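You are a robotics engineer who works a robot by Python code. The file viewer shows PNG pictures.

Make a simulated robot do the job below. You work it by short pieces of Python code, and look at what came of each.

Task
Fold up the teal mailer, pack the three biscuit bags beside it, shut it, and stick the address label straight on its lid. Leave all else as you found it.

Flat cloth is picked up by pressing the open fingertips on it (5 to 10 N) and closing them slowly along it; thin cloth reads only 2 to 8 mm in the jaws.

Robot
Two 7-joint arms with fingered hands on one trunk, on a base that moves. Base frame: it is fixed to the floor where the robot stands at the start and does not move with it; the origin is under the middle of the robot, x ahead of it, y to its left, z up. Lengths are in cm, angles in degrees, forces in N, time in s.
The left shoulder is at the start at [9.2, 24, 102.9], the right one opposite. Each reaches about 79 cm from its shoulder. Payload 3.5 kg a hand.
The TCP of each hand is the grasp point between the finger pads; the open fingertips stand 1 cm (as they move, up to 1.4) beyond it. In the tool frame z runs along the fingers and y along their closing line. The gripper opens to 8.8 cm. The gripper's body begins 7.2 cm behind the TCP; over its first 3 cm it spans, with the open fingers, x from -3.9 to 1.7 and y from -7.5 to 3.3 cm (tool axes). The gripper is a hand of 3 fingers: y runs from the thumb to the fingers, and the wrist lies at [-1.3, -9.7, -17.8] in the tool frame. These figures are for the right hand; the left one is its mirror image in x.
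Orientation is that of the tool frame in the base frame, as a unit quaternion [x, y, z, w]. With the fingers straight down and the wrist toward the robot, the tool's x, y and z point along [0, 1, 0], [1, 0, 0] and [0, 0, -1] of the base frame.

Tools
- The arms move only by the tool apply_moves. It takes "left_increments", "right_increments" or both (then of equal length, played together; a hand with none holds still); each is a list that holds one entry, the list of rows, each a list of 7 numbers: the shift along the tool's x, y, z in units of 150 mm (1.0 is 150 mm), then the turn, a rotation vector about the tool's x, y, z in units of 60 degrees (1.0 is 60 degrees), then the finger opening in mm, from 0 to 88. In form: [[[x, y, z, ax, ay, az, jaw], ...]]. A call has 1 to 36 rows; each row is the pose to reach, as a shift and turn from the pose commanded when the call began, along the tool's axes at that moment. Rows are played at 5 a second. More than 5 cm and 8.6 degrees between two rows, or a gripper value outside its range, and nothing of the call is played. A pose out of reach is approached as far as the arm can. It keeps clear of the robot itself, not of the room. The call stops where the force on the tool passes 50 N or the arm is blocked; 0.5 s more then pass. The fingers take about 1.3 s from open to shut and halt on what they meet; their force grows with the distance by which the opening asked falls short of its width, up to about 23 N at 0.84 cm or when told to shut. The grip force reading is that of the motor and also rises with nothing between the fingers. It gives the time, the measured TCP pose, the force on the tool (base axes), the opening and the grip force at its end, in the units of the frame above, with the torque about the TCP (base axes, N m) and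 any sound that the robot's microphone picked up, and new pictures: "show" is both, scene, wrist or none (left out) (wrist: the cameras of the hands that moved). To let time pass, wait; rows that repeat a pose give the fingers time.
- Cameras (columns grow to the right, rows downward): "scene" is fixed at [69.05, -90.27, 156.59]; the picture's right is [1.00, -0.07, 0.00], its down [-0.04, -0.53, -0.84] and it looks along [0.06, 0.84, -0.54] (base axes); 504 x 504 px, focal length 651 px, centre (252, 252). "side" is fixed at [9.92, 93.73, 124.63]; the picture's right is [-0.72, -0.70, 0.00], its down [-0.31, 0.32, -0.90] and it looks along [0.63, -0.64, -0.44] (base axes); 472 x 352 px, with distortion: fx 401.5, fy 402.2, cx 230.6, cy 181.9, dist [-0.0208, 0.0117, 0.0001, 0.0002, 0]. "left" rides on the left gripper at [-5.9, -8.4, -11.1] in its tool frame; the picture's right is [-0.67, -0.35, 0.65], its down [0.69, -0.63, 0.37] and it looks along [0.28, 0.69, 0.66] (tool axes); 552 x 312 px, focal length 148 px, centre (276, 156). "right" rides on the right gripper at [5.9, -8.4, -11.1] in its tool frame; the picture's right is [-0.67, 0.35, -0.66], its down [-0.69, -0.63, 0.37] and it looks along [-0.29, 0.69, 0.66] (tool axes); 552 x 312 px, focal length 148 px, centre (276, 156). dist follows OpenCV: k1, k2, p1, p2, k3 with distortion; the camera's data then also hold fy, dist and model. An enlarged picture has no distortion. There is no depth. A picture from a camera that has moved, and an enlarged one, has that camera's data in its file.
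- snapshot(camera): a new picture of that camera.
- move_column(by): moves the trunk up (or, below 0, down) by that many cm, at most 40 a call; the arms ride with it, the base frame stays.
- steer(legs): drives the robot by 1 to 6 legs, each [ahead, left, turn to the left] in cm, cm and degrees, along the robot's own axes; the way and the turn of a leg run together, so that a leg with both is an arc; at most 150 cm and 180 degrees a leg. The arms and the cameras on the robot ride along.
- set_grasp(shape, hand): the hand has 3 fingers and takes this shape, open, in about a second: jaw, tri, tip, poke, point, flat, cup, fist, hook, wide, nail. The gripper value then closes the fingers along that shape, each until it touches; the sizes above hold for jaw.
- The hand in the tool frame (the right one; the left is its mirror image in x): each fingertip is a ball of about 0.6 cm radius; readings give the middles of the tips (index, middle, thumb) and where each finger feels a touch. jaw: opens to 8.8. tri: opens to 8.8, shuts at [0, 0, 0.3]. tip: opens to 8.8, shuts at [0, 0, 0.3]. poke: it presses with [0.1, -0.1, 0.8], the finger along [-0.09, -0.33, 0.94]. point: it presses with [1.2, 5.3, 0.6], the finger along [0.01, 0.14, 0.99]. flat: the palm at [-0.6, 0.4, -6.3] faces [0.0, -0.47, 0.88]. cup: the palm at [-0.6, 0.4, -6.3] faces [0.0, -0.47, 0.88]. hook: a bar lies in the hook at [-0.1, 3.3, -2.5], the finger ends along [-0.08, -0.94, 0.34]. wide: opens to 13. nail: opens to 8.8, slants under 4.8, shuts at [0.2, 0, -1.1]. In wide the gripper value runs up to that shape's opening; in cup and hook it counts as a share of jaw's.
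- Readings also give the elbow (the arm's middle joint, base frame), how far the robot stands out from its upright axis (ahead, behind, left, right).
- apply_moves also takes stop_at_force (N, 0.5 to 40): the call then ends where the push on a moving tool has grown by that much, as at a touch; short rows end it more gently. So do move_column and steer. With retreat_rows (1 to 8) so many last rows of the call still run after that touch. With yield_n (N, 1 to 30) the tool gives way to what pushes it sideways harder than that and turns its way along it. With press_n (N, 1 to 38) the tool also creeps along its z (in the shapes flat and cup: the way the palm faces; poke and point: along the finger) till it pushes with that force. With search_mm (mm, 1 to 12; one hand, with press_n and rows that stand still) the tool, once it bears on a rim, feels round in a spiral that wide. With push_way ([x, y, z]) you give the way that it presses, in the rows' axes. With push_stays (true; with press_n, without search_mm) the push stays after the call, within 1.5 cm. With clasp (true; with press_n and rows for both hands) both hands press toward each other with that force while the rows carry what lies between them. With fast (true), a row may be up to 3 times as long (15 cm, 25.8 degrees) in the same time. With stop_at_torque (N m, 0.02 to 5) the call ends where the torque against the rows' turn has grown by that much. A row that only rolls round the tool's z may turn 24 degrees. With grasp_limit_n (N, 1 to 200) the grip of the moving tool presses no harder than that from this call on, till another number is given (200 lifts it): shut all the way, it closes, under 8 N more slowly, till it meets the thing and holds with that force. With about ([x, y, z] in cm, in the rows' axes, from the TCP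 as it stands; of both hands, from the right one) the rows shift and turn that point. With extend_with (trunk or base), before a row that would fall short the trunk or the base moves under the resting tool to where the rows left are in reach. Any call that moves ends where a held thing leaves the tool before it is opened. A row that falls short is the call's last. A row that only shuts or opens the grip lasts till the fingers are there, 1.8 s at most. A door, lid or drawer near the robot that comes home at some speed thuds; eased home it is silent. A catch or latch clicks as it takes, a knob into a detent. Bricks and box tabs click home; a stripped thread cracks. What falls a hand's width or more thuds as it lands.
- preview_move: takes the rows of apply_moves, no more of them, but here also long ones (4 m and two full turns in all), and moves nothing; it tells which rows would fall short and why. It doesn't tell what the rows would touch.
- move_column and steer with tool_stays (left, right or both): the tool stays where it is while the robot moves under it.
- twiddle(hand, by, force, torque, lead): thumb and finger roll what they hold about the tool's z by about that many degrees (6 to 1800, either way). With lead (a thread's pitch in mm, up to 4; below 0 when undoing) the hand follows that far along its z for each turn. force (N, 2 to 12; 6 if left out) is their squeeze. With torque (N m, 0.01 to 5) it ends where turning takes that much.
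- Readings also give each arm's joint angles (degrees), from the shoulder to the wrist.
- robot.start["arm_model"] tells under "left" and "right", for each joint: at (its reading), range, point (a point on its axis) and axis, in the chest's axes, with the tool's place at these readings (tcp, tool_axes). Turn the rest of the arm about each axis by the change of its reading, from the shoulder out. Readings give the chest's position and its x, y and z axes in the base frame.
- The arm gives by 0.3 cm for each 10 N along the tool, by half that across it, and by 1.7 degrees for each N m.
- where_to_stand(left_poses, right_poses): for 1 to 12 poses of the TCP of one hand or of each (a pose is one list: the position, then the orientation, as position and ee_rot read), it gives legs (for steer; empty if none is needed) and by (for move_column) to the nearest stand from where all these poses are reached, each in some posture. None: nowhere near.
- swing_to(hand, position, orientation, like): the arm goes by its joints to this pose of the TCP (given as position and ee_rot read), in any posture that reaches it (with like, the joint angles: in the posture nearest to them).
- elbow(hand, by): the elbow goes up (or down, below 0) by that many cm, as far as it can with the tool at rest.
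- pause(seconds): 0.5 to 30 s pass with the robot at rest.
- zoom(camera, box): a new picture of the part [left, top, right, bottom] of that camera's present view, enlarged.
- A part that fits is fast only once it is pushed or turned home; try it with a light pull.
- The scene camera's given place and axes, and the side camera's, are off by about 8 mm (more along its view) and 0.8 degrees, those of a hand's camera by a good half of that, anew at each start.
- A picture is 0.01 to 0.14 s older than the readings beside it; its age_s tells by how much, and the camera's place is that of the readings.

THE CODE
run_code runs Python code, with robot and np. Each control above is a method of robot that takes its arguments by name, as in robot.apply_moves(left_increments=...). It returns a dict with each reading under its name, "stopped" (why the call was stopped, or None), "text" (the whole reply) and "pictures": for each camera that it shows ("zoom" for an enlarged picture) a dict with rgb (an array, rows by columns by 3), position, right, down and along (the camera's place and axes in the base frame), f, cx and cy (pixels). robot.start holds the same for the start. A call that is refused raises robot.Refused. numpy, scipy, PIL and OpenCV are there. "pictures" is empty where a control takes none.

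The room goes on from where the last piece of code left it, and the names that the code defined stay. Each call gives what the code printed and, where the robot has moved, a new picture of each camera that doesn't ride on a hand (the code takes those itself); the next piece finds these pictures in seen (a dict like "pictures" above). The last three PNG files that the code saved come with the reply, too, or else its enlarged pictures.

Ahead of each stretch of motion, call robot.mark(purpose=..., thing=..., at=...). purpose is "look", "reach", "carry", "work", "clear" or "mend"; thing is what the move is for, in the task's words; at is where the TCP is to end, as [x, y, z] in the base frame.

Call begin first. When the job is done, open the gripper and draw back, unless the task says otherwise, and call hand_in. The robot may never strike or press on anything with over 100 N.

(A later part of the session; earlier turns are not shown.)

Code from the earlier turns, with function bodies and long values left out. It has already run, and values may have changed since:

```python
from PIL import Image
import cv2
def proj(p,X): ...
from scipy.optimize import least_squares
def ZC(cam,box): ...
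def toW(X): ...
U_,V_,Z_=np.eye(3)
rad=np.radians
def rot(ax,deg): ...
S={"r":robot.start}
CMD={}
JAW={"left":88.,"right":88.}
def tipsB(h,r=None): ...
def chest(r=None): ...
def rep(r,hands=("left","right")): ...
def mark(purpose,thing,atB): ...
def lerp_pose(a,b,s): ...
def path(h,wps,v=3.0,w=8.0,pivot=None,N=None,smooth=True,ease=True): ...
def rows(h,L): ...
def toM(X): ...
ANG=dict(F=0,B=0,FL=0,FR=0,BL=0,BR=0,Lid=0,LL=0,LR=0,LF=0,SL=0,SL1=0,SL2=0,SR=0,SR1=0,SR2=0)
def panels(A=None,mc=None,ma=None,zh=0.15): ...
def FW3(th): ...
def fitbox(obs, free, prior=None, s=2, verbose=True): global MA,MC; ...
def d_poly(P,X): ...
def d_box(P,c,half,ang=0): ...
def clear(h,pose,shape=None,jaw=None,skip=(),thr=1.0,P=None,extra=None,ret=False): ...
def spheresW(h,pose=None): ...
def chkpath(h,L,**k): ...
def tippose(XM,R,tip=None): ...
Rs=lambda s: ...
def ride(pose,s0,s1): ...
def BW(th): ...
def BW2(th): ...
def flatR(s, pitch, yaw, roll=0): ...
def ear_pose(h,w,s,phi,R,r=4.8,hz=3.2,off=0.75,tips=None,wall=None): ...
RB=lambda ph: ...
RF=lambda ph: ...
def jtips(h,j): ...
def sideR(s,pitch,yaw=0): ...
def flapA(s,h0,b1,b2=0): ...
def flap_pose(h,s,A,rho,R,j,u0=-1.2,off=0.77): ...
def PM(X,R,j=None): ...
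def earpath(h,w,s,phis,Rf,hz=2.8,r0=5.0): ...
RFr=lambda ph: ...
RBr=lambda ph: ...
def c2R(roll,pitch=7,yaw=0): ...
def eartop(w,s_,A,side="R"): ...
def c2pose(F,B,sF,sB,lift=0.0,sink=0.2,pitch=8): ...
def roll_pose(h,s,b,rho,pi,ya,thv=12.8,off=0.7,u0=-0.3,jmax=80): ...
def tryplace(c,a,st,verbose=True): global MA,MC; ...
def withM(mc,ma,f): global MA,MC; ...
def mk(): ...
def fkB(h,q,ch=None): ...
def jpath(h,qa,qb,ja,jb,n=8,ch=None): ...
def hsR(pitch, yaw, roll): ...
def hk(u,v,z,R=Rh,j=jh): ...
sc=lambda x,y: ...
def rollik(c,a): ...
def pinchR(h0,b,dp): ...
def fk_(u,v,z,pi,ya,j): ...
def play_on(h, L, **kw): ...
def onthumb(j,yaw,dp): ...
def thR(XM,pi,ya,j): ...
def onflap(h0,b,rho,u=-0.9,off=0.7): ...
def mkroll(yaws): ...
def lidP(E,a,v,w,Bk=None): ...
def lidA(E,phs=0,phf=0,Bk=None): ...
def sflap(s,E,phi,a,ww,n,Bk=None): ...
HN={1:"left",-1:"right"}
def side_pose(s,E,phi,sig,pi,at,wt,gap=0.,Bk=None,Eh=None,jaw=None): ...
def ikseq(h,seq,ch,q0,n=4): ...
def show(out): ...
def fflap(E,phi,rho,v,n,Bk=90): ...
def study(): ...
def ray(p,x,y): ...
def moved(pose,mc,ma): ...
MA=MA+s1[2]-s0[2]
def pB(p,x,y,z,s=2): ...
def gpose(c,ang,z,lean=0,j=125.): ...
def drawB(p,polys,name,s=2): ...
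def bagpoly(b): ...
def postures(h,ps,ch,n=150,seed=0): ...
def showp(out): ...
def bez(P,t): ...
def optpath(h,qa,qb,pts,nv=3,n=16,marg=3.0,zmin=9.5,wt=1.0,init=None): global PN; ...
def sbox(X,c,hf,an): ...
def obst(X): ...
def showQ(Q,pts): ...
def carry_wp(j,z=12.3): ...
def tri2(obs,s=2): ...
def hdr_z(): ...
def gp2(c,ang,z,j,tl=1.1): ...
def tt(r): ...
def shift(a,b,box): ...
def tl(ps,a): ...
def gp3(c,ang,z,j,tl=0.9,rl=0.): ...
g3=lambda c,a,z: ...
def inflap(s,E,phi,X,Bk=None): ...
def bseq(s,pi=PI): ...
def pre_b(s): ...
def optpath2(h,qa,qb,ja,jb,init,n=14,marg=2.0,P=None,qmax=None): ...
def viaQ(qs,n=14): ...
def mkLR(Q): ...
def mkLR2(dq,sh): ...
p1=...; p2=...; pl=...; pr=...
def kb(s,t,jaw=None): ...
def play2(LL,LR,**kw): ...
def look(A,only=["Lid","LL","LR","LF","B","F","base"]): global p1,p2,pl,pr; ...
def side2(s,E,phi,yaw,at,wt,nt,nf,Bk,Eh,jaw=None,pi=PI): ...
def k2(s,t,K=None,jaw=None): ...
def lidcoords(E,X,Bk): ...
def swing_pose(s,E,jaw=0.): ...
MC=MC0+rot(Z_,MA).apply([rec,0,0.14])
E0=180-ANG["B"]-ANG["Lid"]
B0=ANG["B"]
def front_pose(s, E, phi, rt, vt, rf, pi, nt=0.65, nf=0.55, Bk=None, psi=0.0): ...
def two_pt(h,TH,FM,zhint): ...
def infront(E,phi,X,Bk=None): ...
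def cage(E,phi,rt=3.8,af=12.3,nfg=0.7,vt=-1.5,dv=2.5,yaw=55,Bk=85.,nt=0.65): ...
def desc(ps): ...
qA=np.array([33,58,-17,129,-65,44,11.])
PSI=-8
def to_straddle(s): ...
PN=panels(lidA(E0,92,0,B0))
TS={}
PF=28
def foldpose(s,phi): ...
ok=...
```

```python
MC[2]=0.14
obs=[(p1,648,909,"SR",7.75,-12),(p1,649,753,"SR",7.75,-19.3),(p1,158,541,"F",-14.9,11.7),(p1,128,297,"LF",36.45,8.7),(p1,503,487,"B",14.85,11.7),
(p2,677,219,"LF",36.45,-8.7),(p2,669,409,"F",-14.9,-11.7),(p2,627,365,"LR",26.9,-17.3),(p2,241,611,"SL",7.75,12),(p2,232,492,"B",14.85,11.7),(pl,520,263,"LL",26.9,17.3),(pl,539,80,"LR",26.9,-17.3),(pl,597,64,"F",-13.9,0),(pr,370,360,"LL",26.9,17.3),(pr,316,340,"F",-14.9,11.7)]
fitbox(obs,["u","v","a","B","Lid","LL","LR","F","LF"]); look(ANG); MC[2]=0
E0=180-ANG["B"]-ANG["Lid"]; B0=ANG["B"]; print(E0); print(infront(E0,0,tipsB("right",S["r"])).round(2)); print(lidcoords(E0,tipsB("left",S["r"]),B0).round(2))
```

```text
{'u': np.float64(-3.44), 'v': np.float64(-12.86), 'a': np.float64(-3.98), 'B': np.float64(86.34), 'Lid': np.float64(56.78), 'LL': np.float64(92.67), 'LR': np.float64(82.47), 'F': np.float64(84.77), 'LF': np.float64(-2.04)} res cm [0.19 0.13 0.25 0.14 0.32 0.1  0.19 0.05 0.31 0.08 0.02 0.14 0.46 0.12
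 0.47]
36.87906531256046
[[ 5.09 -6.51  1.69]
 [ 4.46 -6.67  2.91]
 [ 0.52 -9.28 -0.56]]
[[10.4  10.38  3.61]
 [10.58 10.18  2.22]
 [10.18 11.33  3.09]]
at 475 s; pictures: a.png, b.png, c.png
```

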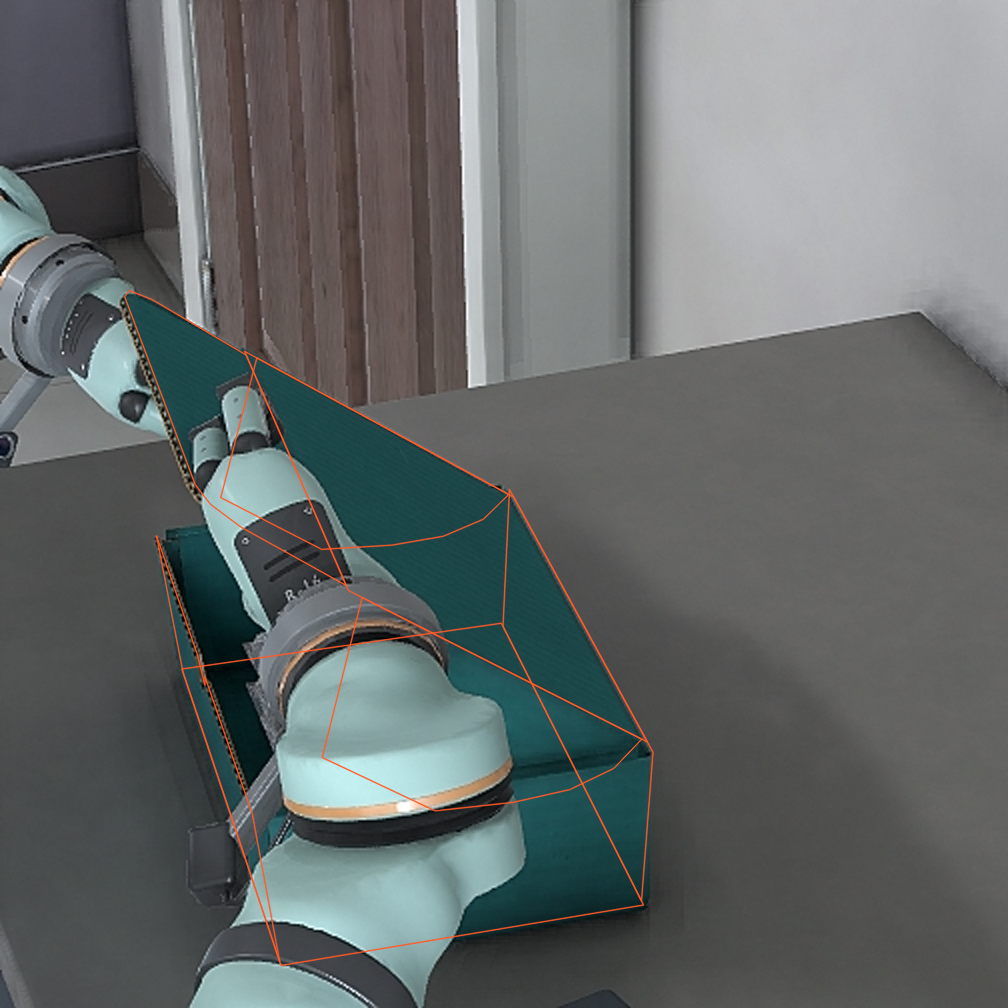

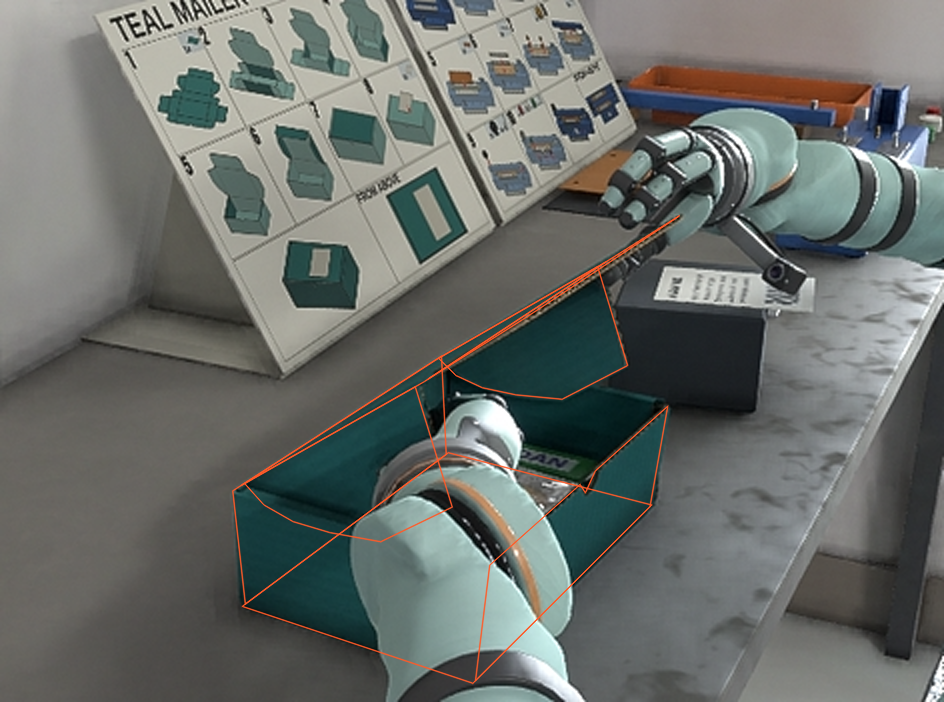

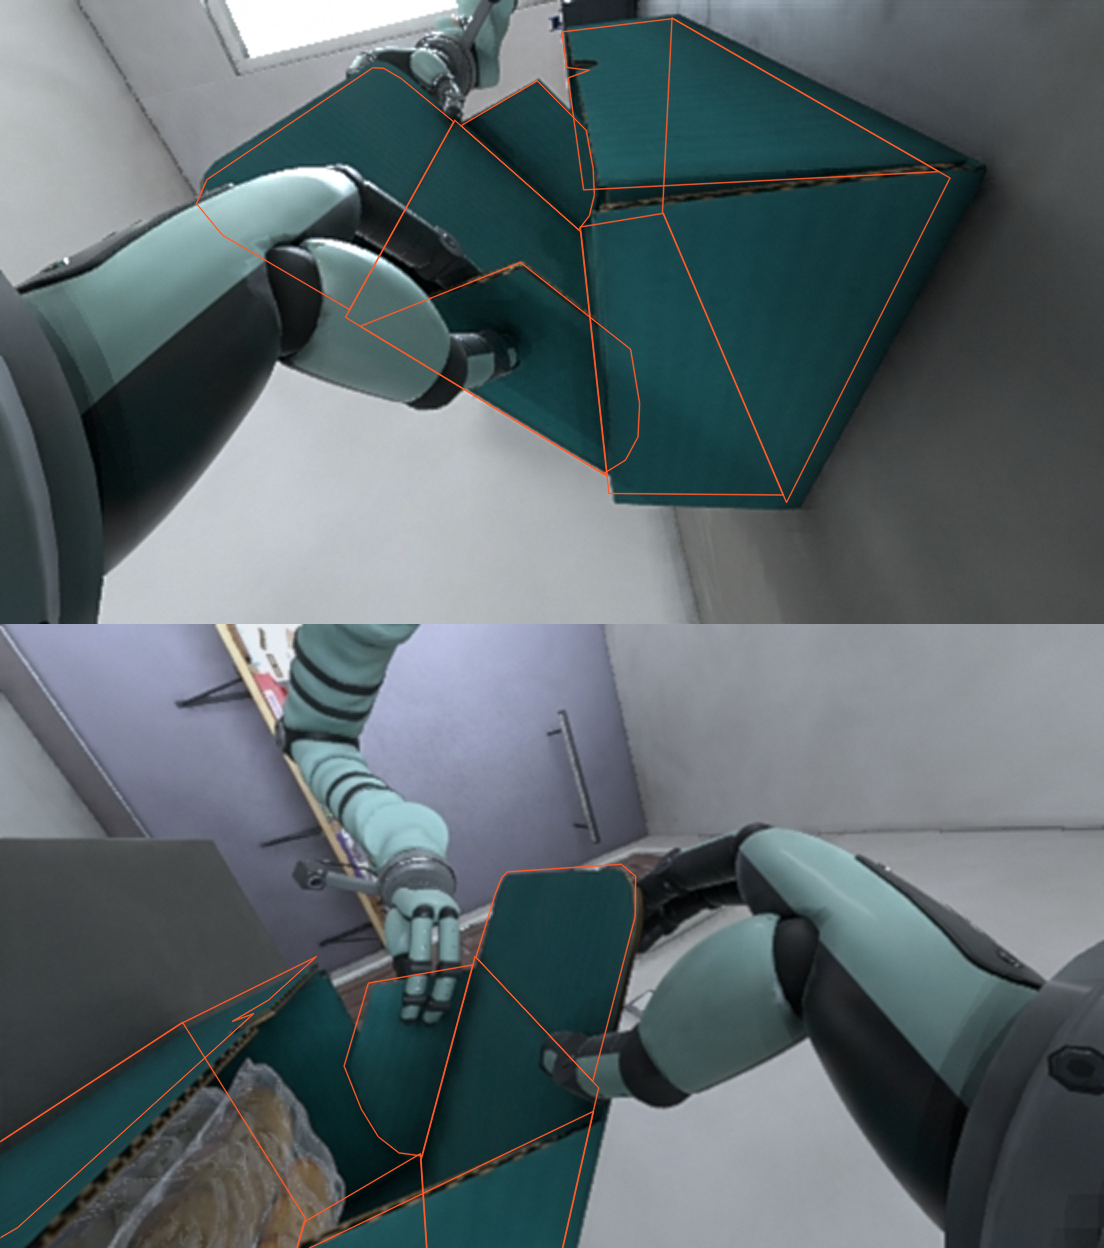

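```python
def to_straddle(s):
    h=HN[s]; p,R=CMD[h]; e=rad(E0); Rm=rot(Z_,MA); da=Rm.apply([-np.cos(e),0,np.sin(e)]); dw=Rm.apply([-np.sin(e),0,-np.cos(e)]); dv=Rm.apply(V_)*s
    st=front_pose(s,E0+0.7,0,1.0,9.1,5.3,PF,nt=1.35,nf=1.15,psi=PSI); pre=(st[0]+dv*6.3+dw*0.1,st[1],st[2])
    Rmid=lambda t: lerp_pose((p,R,0.),pre,t)[1]
    return [(p+dv*0.2,R,9.),(p+dv*0.4,R,17.),(p+dv*0.45,R,22.),(p+dv*0.45+da*0.4,R,22.),(p+da*2.6+dv*0.5+dw*0.3,R,22.),(p+da*5.1+dv*1.5+dw*0.5,Rmid(0.15),22.),(p+da*6.5+dv*4.3-dw*0.6,Rmid(0.55),32.),pre,st]
w=to_straddle(1); c=CMD["left"]; j=JAW["left"]; CMD["left"]=w[3][:2]; JAW["left"]=22.
LLs=w[:4]+path("left",w[4:],v=1.8,w=6); CMD["left"]=c; JAW["left"]=j
chkpath("left",LLs[2:],P=panels(lidA(E0+0.7,85,0,B0)),thr=0.3)
LRs=path("right",[front_pose(-1,E0,0,1.0,9.1,5.3,PF,nt=1.1,nf=0.75,psi=PSI)],N=3)
mark("reach","mailer's front flap",LLs[-1][0])
LRs+= [LRs[-1]]*(len(LLs)-len(LRs))
r=play2(LLs,LRs)
for h in ("left","right"): print(infront(E0,0,tipsB(h,r)).round(2).tolist())
look(lidA(E0,86,0,B0))
```

```text
t 479.6 stopped: None
  left p [-9.22 -4.65 18.63] F [0.5 0.7 0.6] open 4.58 gf 0.0 q [36, 52, -13, 120, -51, 54, 77] elb [-30.  33.   8.]
     tips [[-10.49, -6.24, 20.74], [-9.27, -6.15, 21.33], [-8.21, -3.55, 16.11]]
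  right p [-10.47 -20.36  18.44] F [ 0.9 -0.4  1.1] open 4.34 gf 0.1 q [33, 60, -18, 129, -40, 36, 68] elb [-32. -61.  11.]
     tips [[-11.74, -18.66, 20.37], [-10.5, -18.84, 20.99], [-9.35, -21.41, 16.09]]
  > right_touch: [[0.81, 2.52, 0.37], -, -]
  > left joints allow a turn about the tool's z of: [190.0, -70.0]
  > right joints allow a turn about the tool's z of: [50.0, -160.0]
[[5.56, 6.12, 1.34], [4.95, 6.29, 2.55], [1.11, 8.96, -1.11]]
[[5.65, -6.35, 0.82], [5.02, -6.45, 2.06], [1.02, -8.94, -1.07]]
at 480 s; pictures: scene, side, a.png, b.png, c.png
```

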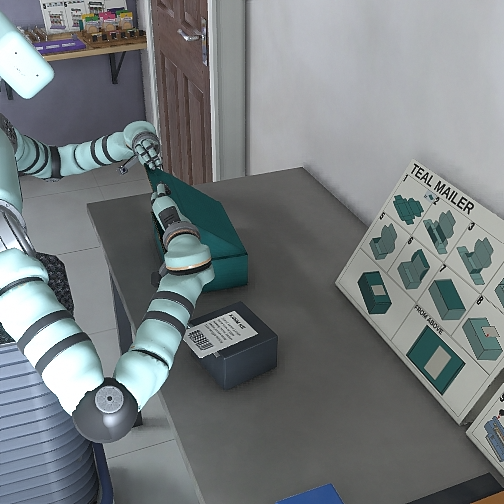

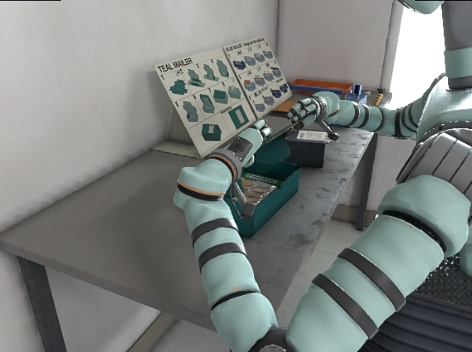

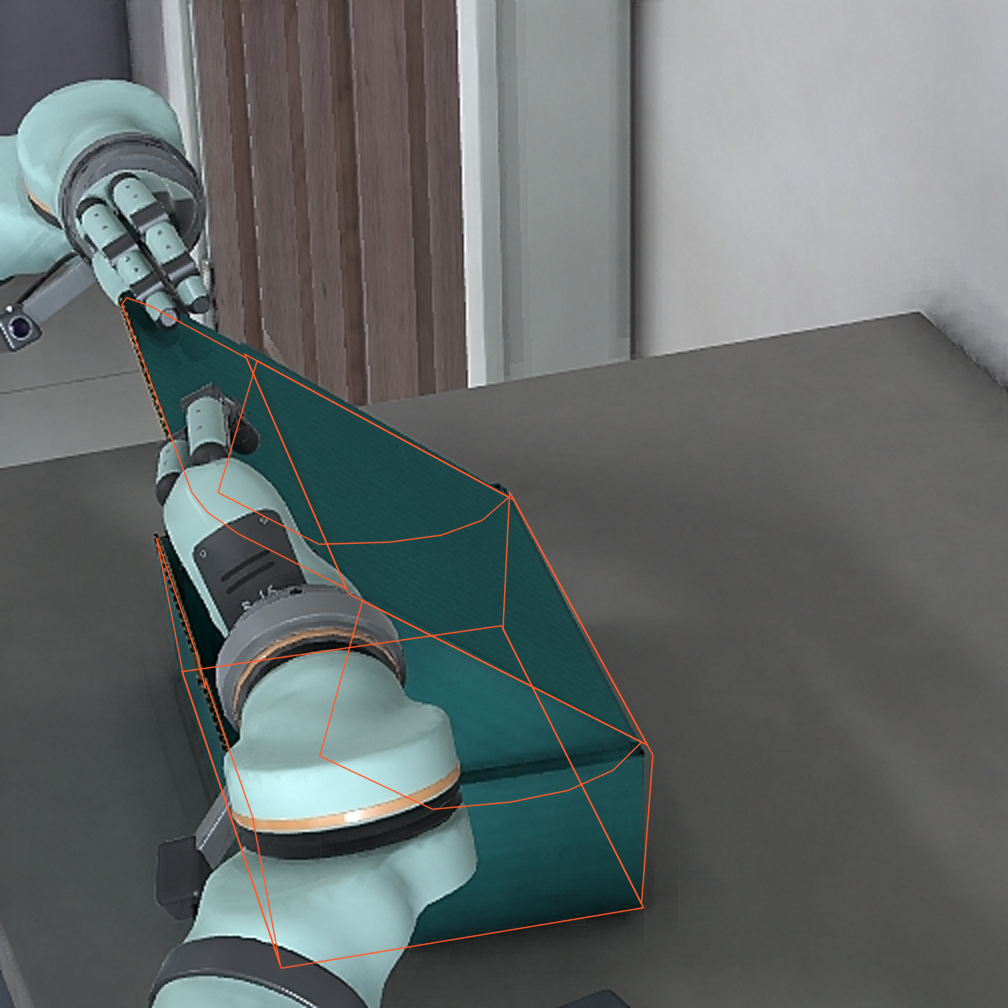

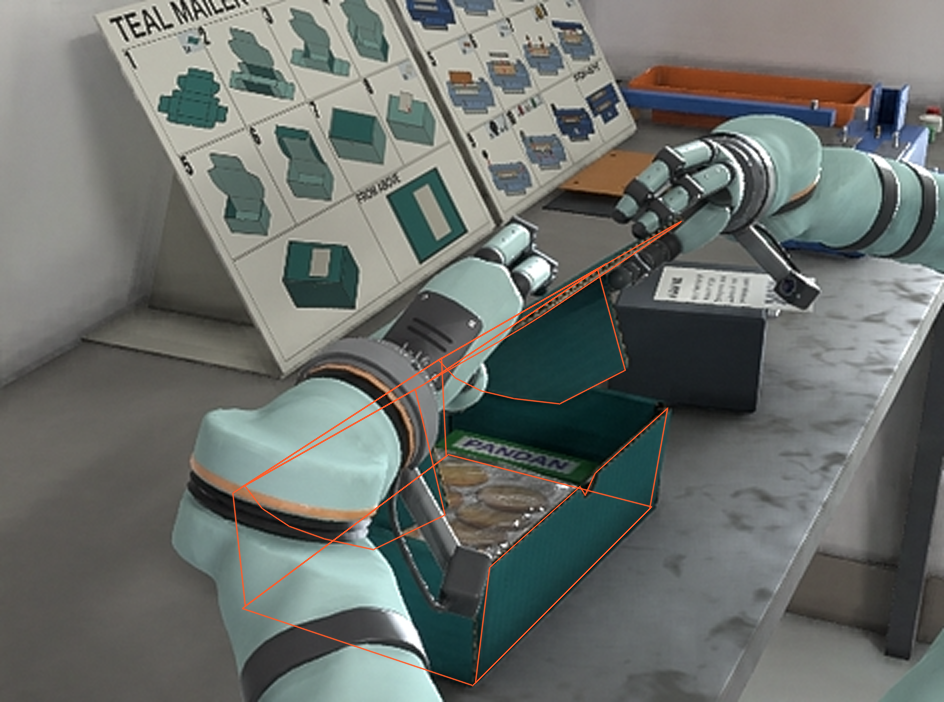

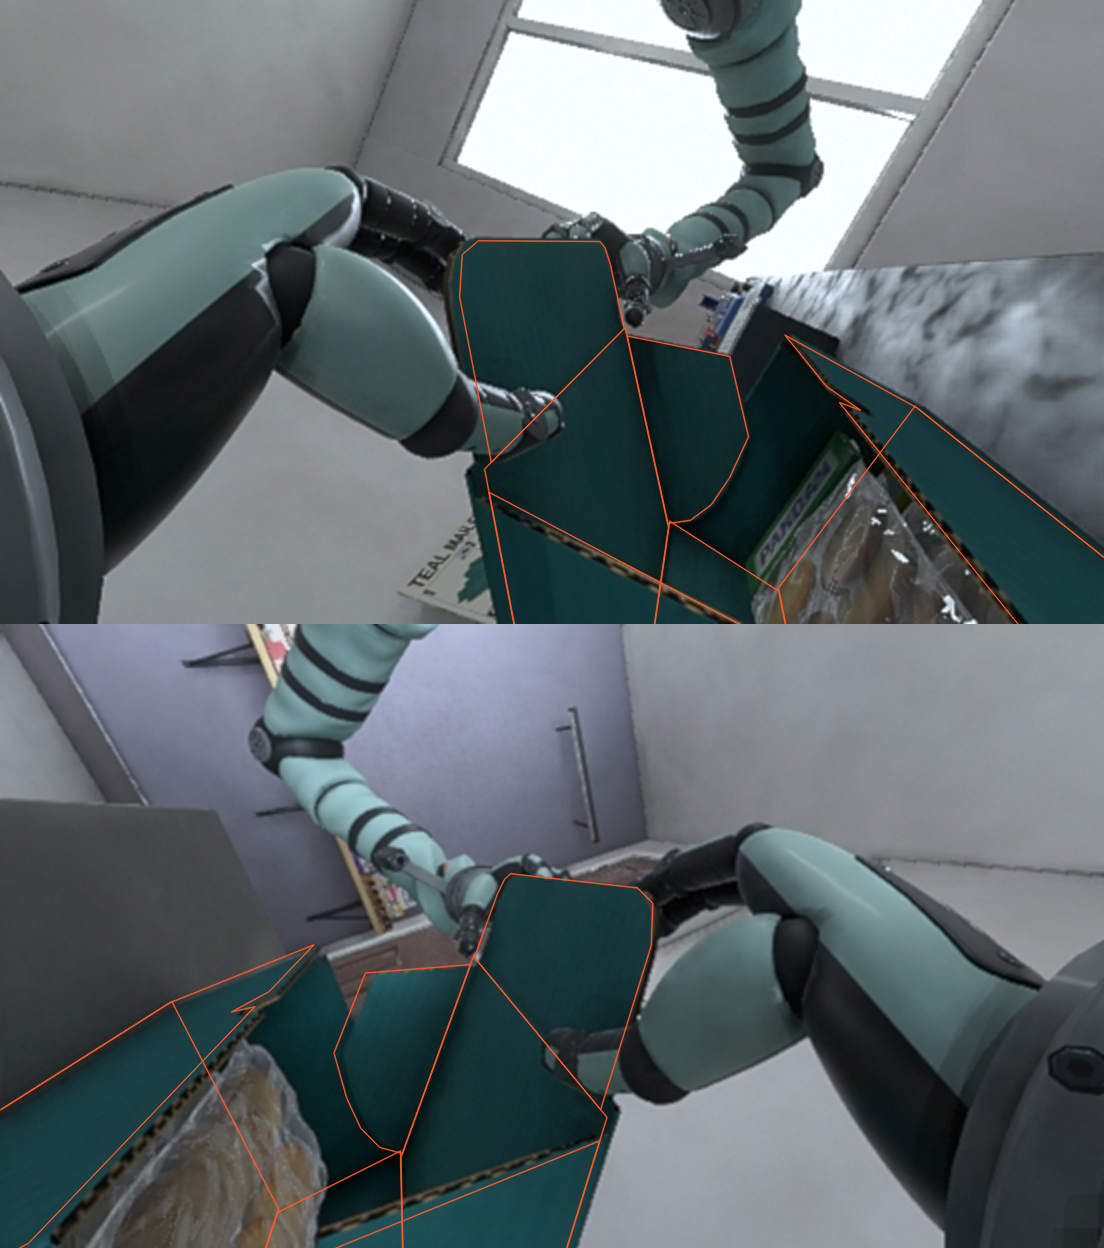

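```python
def fold_rows(s,phis): return [foldpose(s,p) for p in phis]
phis=[0,3,7,12,17,22,27,32,37,42,46,48]
LLs=fold_rows(1,phis); LRs=fold_rows(-1,phis)
LLs=[lerp_pose(CMD["left"]+(JAW["left"],),LLs[0],0.5)]+LLs; LRs=[lerp_pose(CMD["right"]+(JAW["right"],),LRs[0],0.5)]+LRs
mark("work","mailer's front flap",foldpose(-1,88)[0])
r=play2(LLs,LRs)
Ef=E0+48*0.09
for h in ("left","right"): print(infront(Ef,48,tipsB(h,r)).round(2).tolist())
look(lidA(Ef,86,48,B0))
```

```text
Traceback (most recent call last):
  File "code228", line 6, in <module>
    r=play2(LLs,LRs)
  File "code213", line 9, in play2
    r=play(left=LL,right=LR,quiet=True,**kw)
  File "code18", line 43, in play
    r=robot.apply_moves(**{h+"_increments":[rows(h,L[a:b])] for h,L in Ls.items()},**kw); S["r"]=r
                                            ~~~~^^^^^^^^^^
  File "code18", line 31, in rows
    return [[float(x) for x in np.r_[R0.inv().apply(p-p0)/15,np.degrees((R0.inv()*R).as_rotvec())/60,j]] for p,R,j in L]
                                                                                                             ^^^^^
ValueError: not enough values to unpack (expected 3, got 2)
at 480 s; pictures: none, as the robot has not moved
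```

```python
LLs[0]=tuple(LLs[0][:2])+((JAW["left"]+LLs[1][2])/2,); LRs[0]=tuple(LRs[0][:2])+((JAW["right"]+LRs[1][2])/2,)
r=play2(LLs,LRs)
Ef=E0+48*0.09
for h in ("left","right"): print(infront(Ef,48,tipsB(h,r)).round(2).tolist())
look(lidA(Ef,86,48,B0))
```

```text
t 482.7 stopped: None
  left p [-9.66 -4.33 17.02] F [0.7 0.1 0.1] open 3.13 gf 1.7 q [34, 46, -9, 118, -64, 74, 18] elb [-30.  31.   5.]
     tips [[-11.6, -5.58, 17.1], [-11.12, -5.46, 18.3], [-7.89, -3.73, 16.26]]
  right p [-10.76 -20.63  16.82] F [-0.4 -0.6 -0.6] open 3.39 gf 0.0 q [31, 54, -14, 126, -56, 55, 21] elb [-32. -59.   8.]
     tips [[-12.51, -19.19, 16.81], [-12.31, -19.26, 18.22], [-8.77, -21.66, 16.11]]
  > left_touch: [[-0.76, 2.09, 0.34], -, [0.33, -2.55, -1.35]]
  > right_touch: [[0.9, 2.11, 0.28], -, [-0.34, -2.38, -0.47]]
  > left joints allow a turn about the tool's z of: [100.0, -130.0]
  > right joints allow a turn about the tool's z of: [120.0, -80.0]
[[5.47, 6.7, 0.55], [4.87, 6.85, 1.69], [2.03, 8.8, -0.7]]
[[5.47, -6.94, 0.26], [5.11, -6.99, 1.63], [1.68, -9.15, -0.9]]
at 483 s; pictures: scene, side, a.png, b.png, c.png
```

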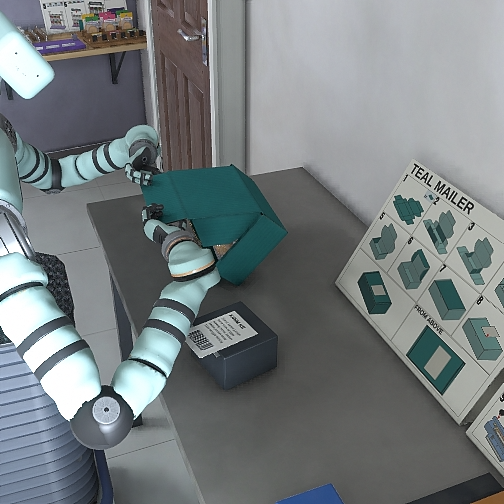

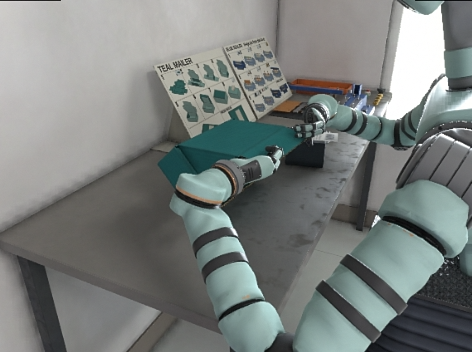

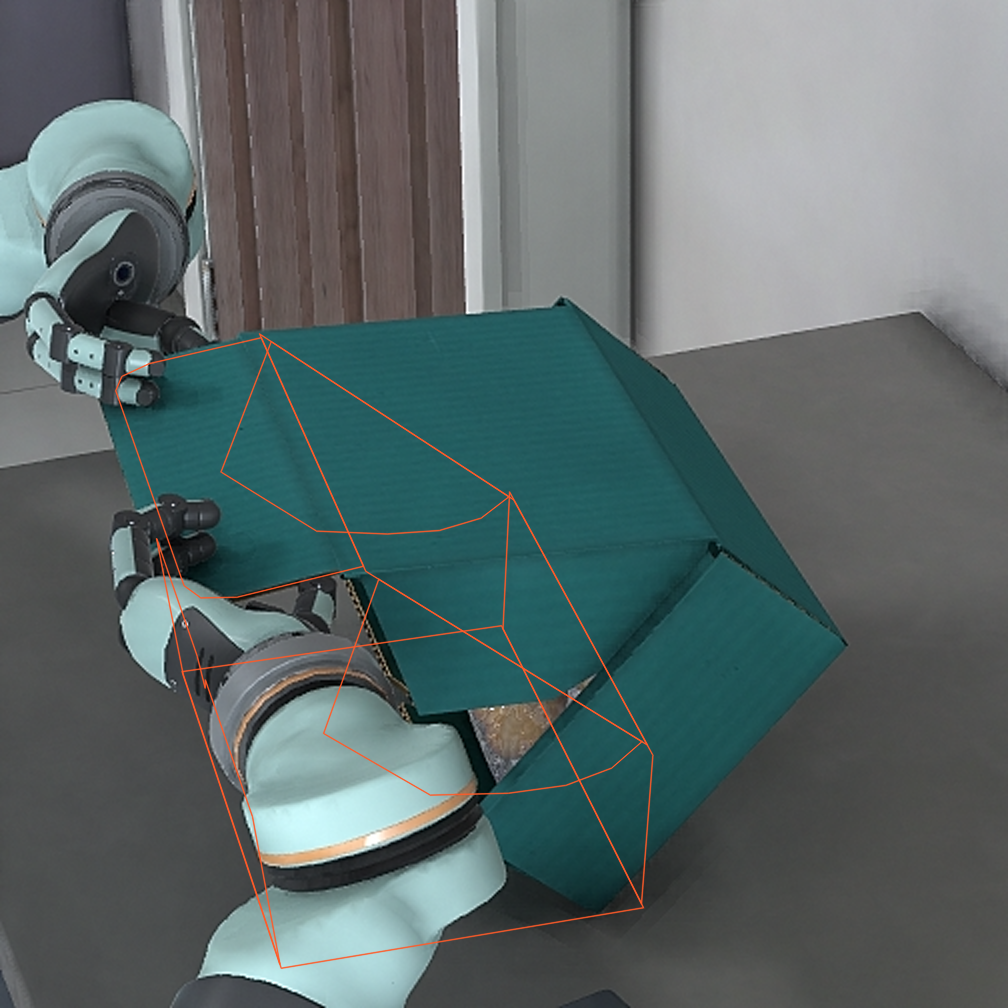

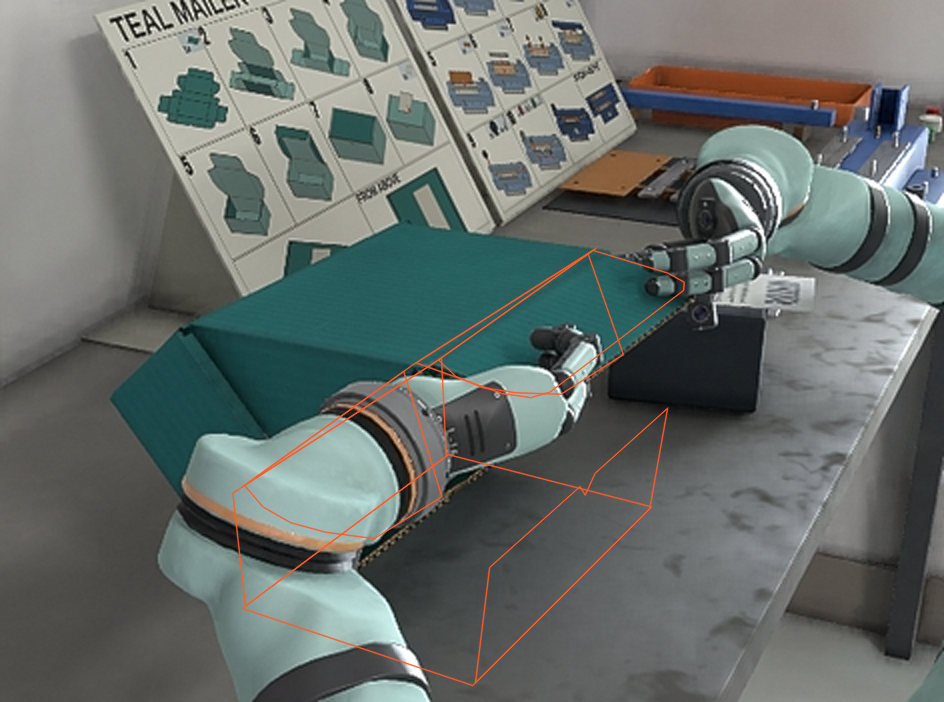

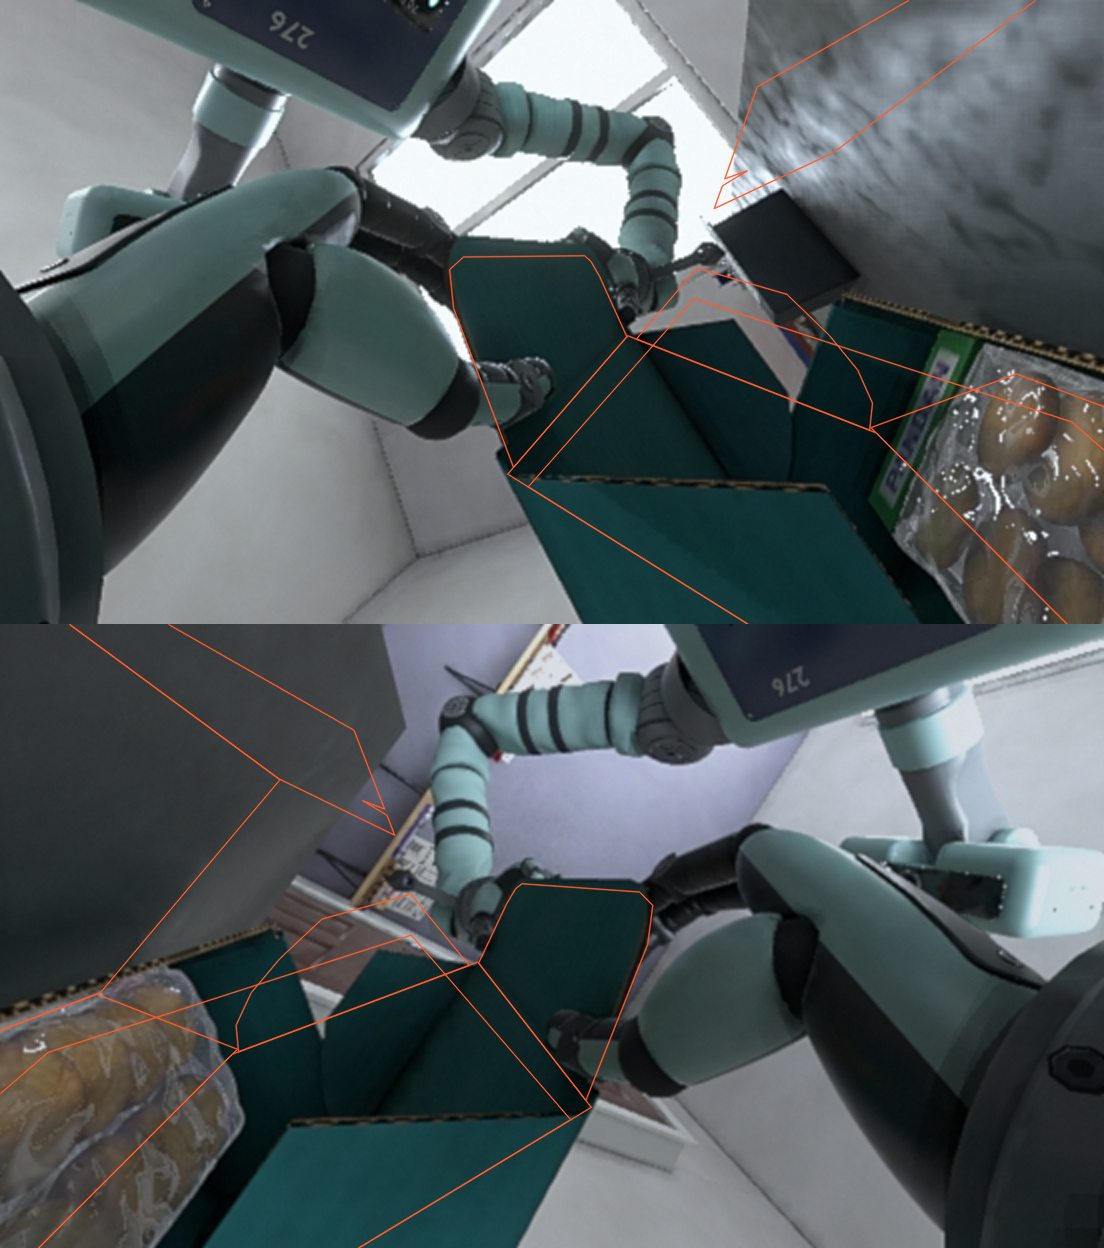

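```python
def panelsT(x):
    u,v,a,th,B_,Ld,LF_,LL_a,LR_a=x; A=dict(ANG,B=B_,Lid=Ld,LF=LF_,LL=LL_a,LR=LR_a); P=panels(A,np.array([u,v,0.14]),a)
    Rz=rot(Z_,a); c=np.array([u,v,0.14])+Rz.apply([-7.6,0,0]); Rt=rot(Rz.apply(V_),-th).as_matrix(); T=np.eye(4); T[:3,:3]=Rt; T[:3,3]=c-Rt@c
    return {n:(T@Tn,X@Rt.T+T[:3,3]) for n,(Tn,X) in P.items()}
def fitT(obs,x0):
    def res(x):
        P=panelsT(x); out=[]
        for p,px,py,pn,u,v in obs:
            X=toW((P[pn][0]@[u,v,0.15,1])[:3]); out+=list((proj(p,X)-[px/2,py/2])*((X-p["position"])@p["along"])/p["f"])
        return np.r_[out,(x-x0)*0.002]
    so=least_squares(res,x0); print(so.x.round(1),np.hypot(*so.fun[:2*len(obs)].reshape(-1,2).T).round(2)); return so.x
obs=[(p1,722,553,"SR",7.75,-19.3),(p1,846,645,"SR",7.75,-12),(p1,598,912,"SR",-7.75,-12),(p1,480,808,"SR",-7.75,-19.3),(p1,563,298,"B",14.85,11.7),(p1,245,333,"Lid",29.75,10.9),(p1,343,574,"Lid",29.75,-10.9),(p1,413,714,"LR",26.9,-17.3),
(p2,111,400,"SL",7.75,12),(p2,181,331,"SL",7.75,19.3),(p2,405,224,"B",14.85,-11.7),(p2,594,250,"Lid",29.75,-10.9),(pl,737,319,"LR",26.9,-17.3),(pl,846,295,"F",-14.9,-11.7),(pl,826,486,"LL",26.9,17.3),(pr,378,327,"LL",26.9,17.3),(pr,276,304,"F",-14.9,11.7),(pr,290,499,"LR",26.9,-17.3),
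(pl,588,238,"LF",36.45,-8.7),(pr,522,254,"LF",36.45,8.7)]
XT=fitT(obs,np.array([5,-13,-4,40,86,56,8,86,86.]))
PT=panelsT(XT)
for h in ("left","right"):
    T=PT["LF"][0]; print(h,((tipsB(h,S["r"])-T[:3,3])@T[:3,:3]-[29.75,0,0.15]).round(2).tolist())
drawB(p1,[PT[n][1] for n in ("base","Lid","LF","SR","LR","B","F")],"a.png")
```

```text
[ 10.3 -13.5  -4.3  47.7  87.8  42.8  11.4  91.1  84.6] [0.24 0.38 0.18 0.99 0.41 0.14 0.14 0.43 0.41 0.47 0.35 0.63 0.43 0.51
 0.16 0.43 0.55 0.31 0.55 0.42]
left [[4.85, 6.28, -0.94], [4.19, 6.43, -2.05], [1.49, 8.4, 0.48]]
right [[4.78, -7.37, -0.64], [4.35, -7.42, -1.99], [1.04, -9.55, 0.71]]
at 483 s; pictures: a.png
```

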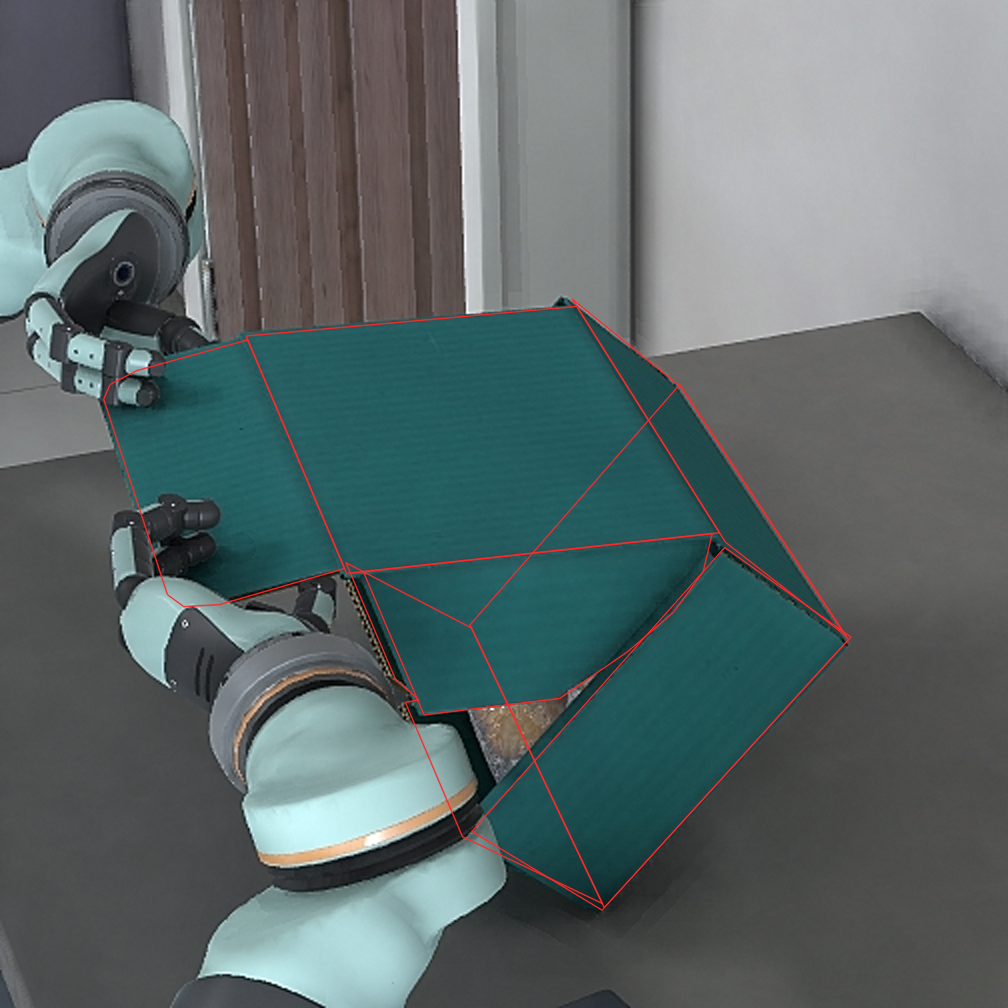

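```python
r=robot.pause(seconds=0.5); S["r"]=r; print([l for l in r["text"].split("\n") if "mean" in l or "torque" in l])
d=rot(Z_,MA).apply([-5,0,0])
def shifted(h,dv): return (CMD[h][0]+dv,CMD[h][1],JAW[h])
LLs=path("left",[shifted("left",d*0.12+[0,0,0.8]),shifted("left",d+[0,0,0.9])],N=10); LRs=path("right",[shifted("right",d*0.12+[0,0,0.8]),shifted("right",d+[0,0,0.9])],N=10)
t=robot.preview_move(right_increments=[rows("right",LRs)],left_increments=[rows("left",LLs)])["text"]; print(t[:200]); print(clear("right",LRs[-1],P={},thr=4))
if t.startswith("every"):
    mark("mend","mailer",LRs[-1][0])
    r=play2(LLs+[LLs[-1]]*2,LRs+[LRs[-1]]*2)
    x=XT+[-5,0,0,0,0,0,0,0,0]; PT=panelsT(x)
    def lookT(PT):
        global p1,p2,pl,pr
        pol=[PT[n][1] for n in ("base","Lid","LF","SR","LR","B","F")]
        p1=ZC("scene",[110,115,310,315]); drawB(p1,pol,"a.png"); p2=ZC("side",[145,72,345,252]); drawB(p2,pol,"b.png")
        pl=ZC("left",[180,60,420,290]); pr=ZC("right",[132,60,372,290]); Image.fromarray(np.vstack([cv2.resize(q["rgb"],None,fx=2,fy=2,interpolation=cv2.INTER_CUBIC) for q in (pl,pr)])).save("c.png")
    lookT(PT)
```

```text
['left_mean force: [-0.06, -0.2, 0.22]', 'left_ft_torque: [-0.12, 0.06, 0.02]', 'right_mean force: [-0.17, 0.45, -0.43]', 'right_ft_torque: [0.08, 0.18, 0.01]']
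every row is in reach
left fingertips at the last pose, as now bent (base frame): [[50.9, 35.2, 95.8], [51.2, 35.3, 97.2], [54.1, 38.1, 95.1]]
right fingertips at the last pose, as now bent (base fram
{}
t 485.7 stopped: None
  left p [-14.53  -3.97  17.89] F [-0.3  1.4 -1.1] open 3.25 gf 0.9 q [27, 47, -4, 129, -64, 71, 23] elb [-34.  32.   5.]
     tips [[-16.38, -5.2, 17.87], [-16.29, -5.23, 19.22], [-12.38, -3.36, 17.17]]
  right p [-15.72 -20.05  17.83] F [ 0.3 -1.2 -0.9] open 3.38 gf 0.0 q [24, 56, -10, 137, -57, 50, 27] elb [-35. -61.   8.]
     tips [[-17.53, -18.56, 17.82], [-17.27, -18.68, 19.23], [-13.57, -21.09, 17.34]]
  > left_mean force: [-0.08, 1.35, -0.1]
  > left_touch: [[-0.86, 2.16, 0.33], -, [0.22, -2.7, -1.26]]
  > right_mean force: [0.04, -1.43, -0.85]
  > right_touch: [[0.92, 2.06, 0.42], -, [-0.54, -2.38, -0.18]]
  > left joints allow a turn about the tool's z of: [70.0, -100.0]
  > right joints allow a turn about the tool's z of: [90.0, -40.0]
at 486 s; pictures: scene, side, a.png, b.png, c.png
```

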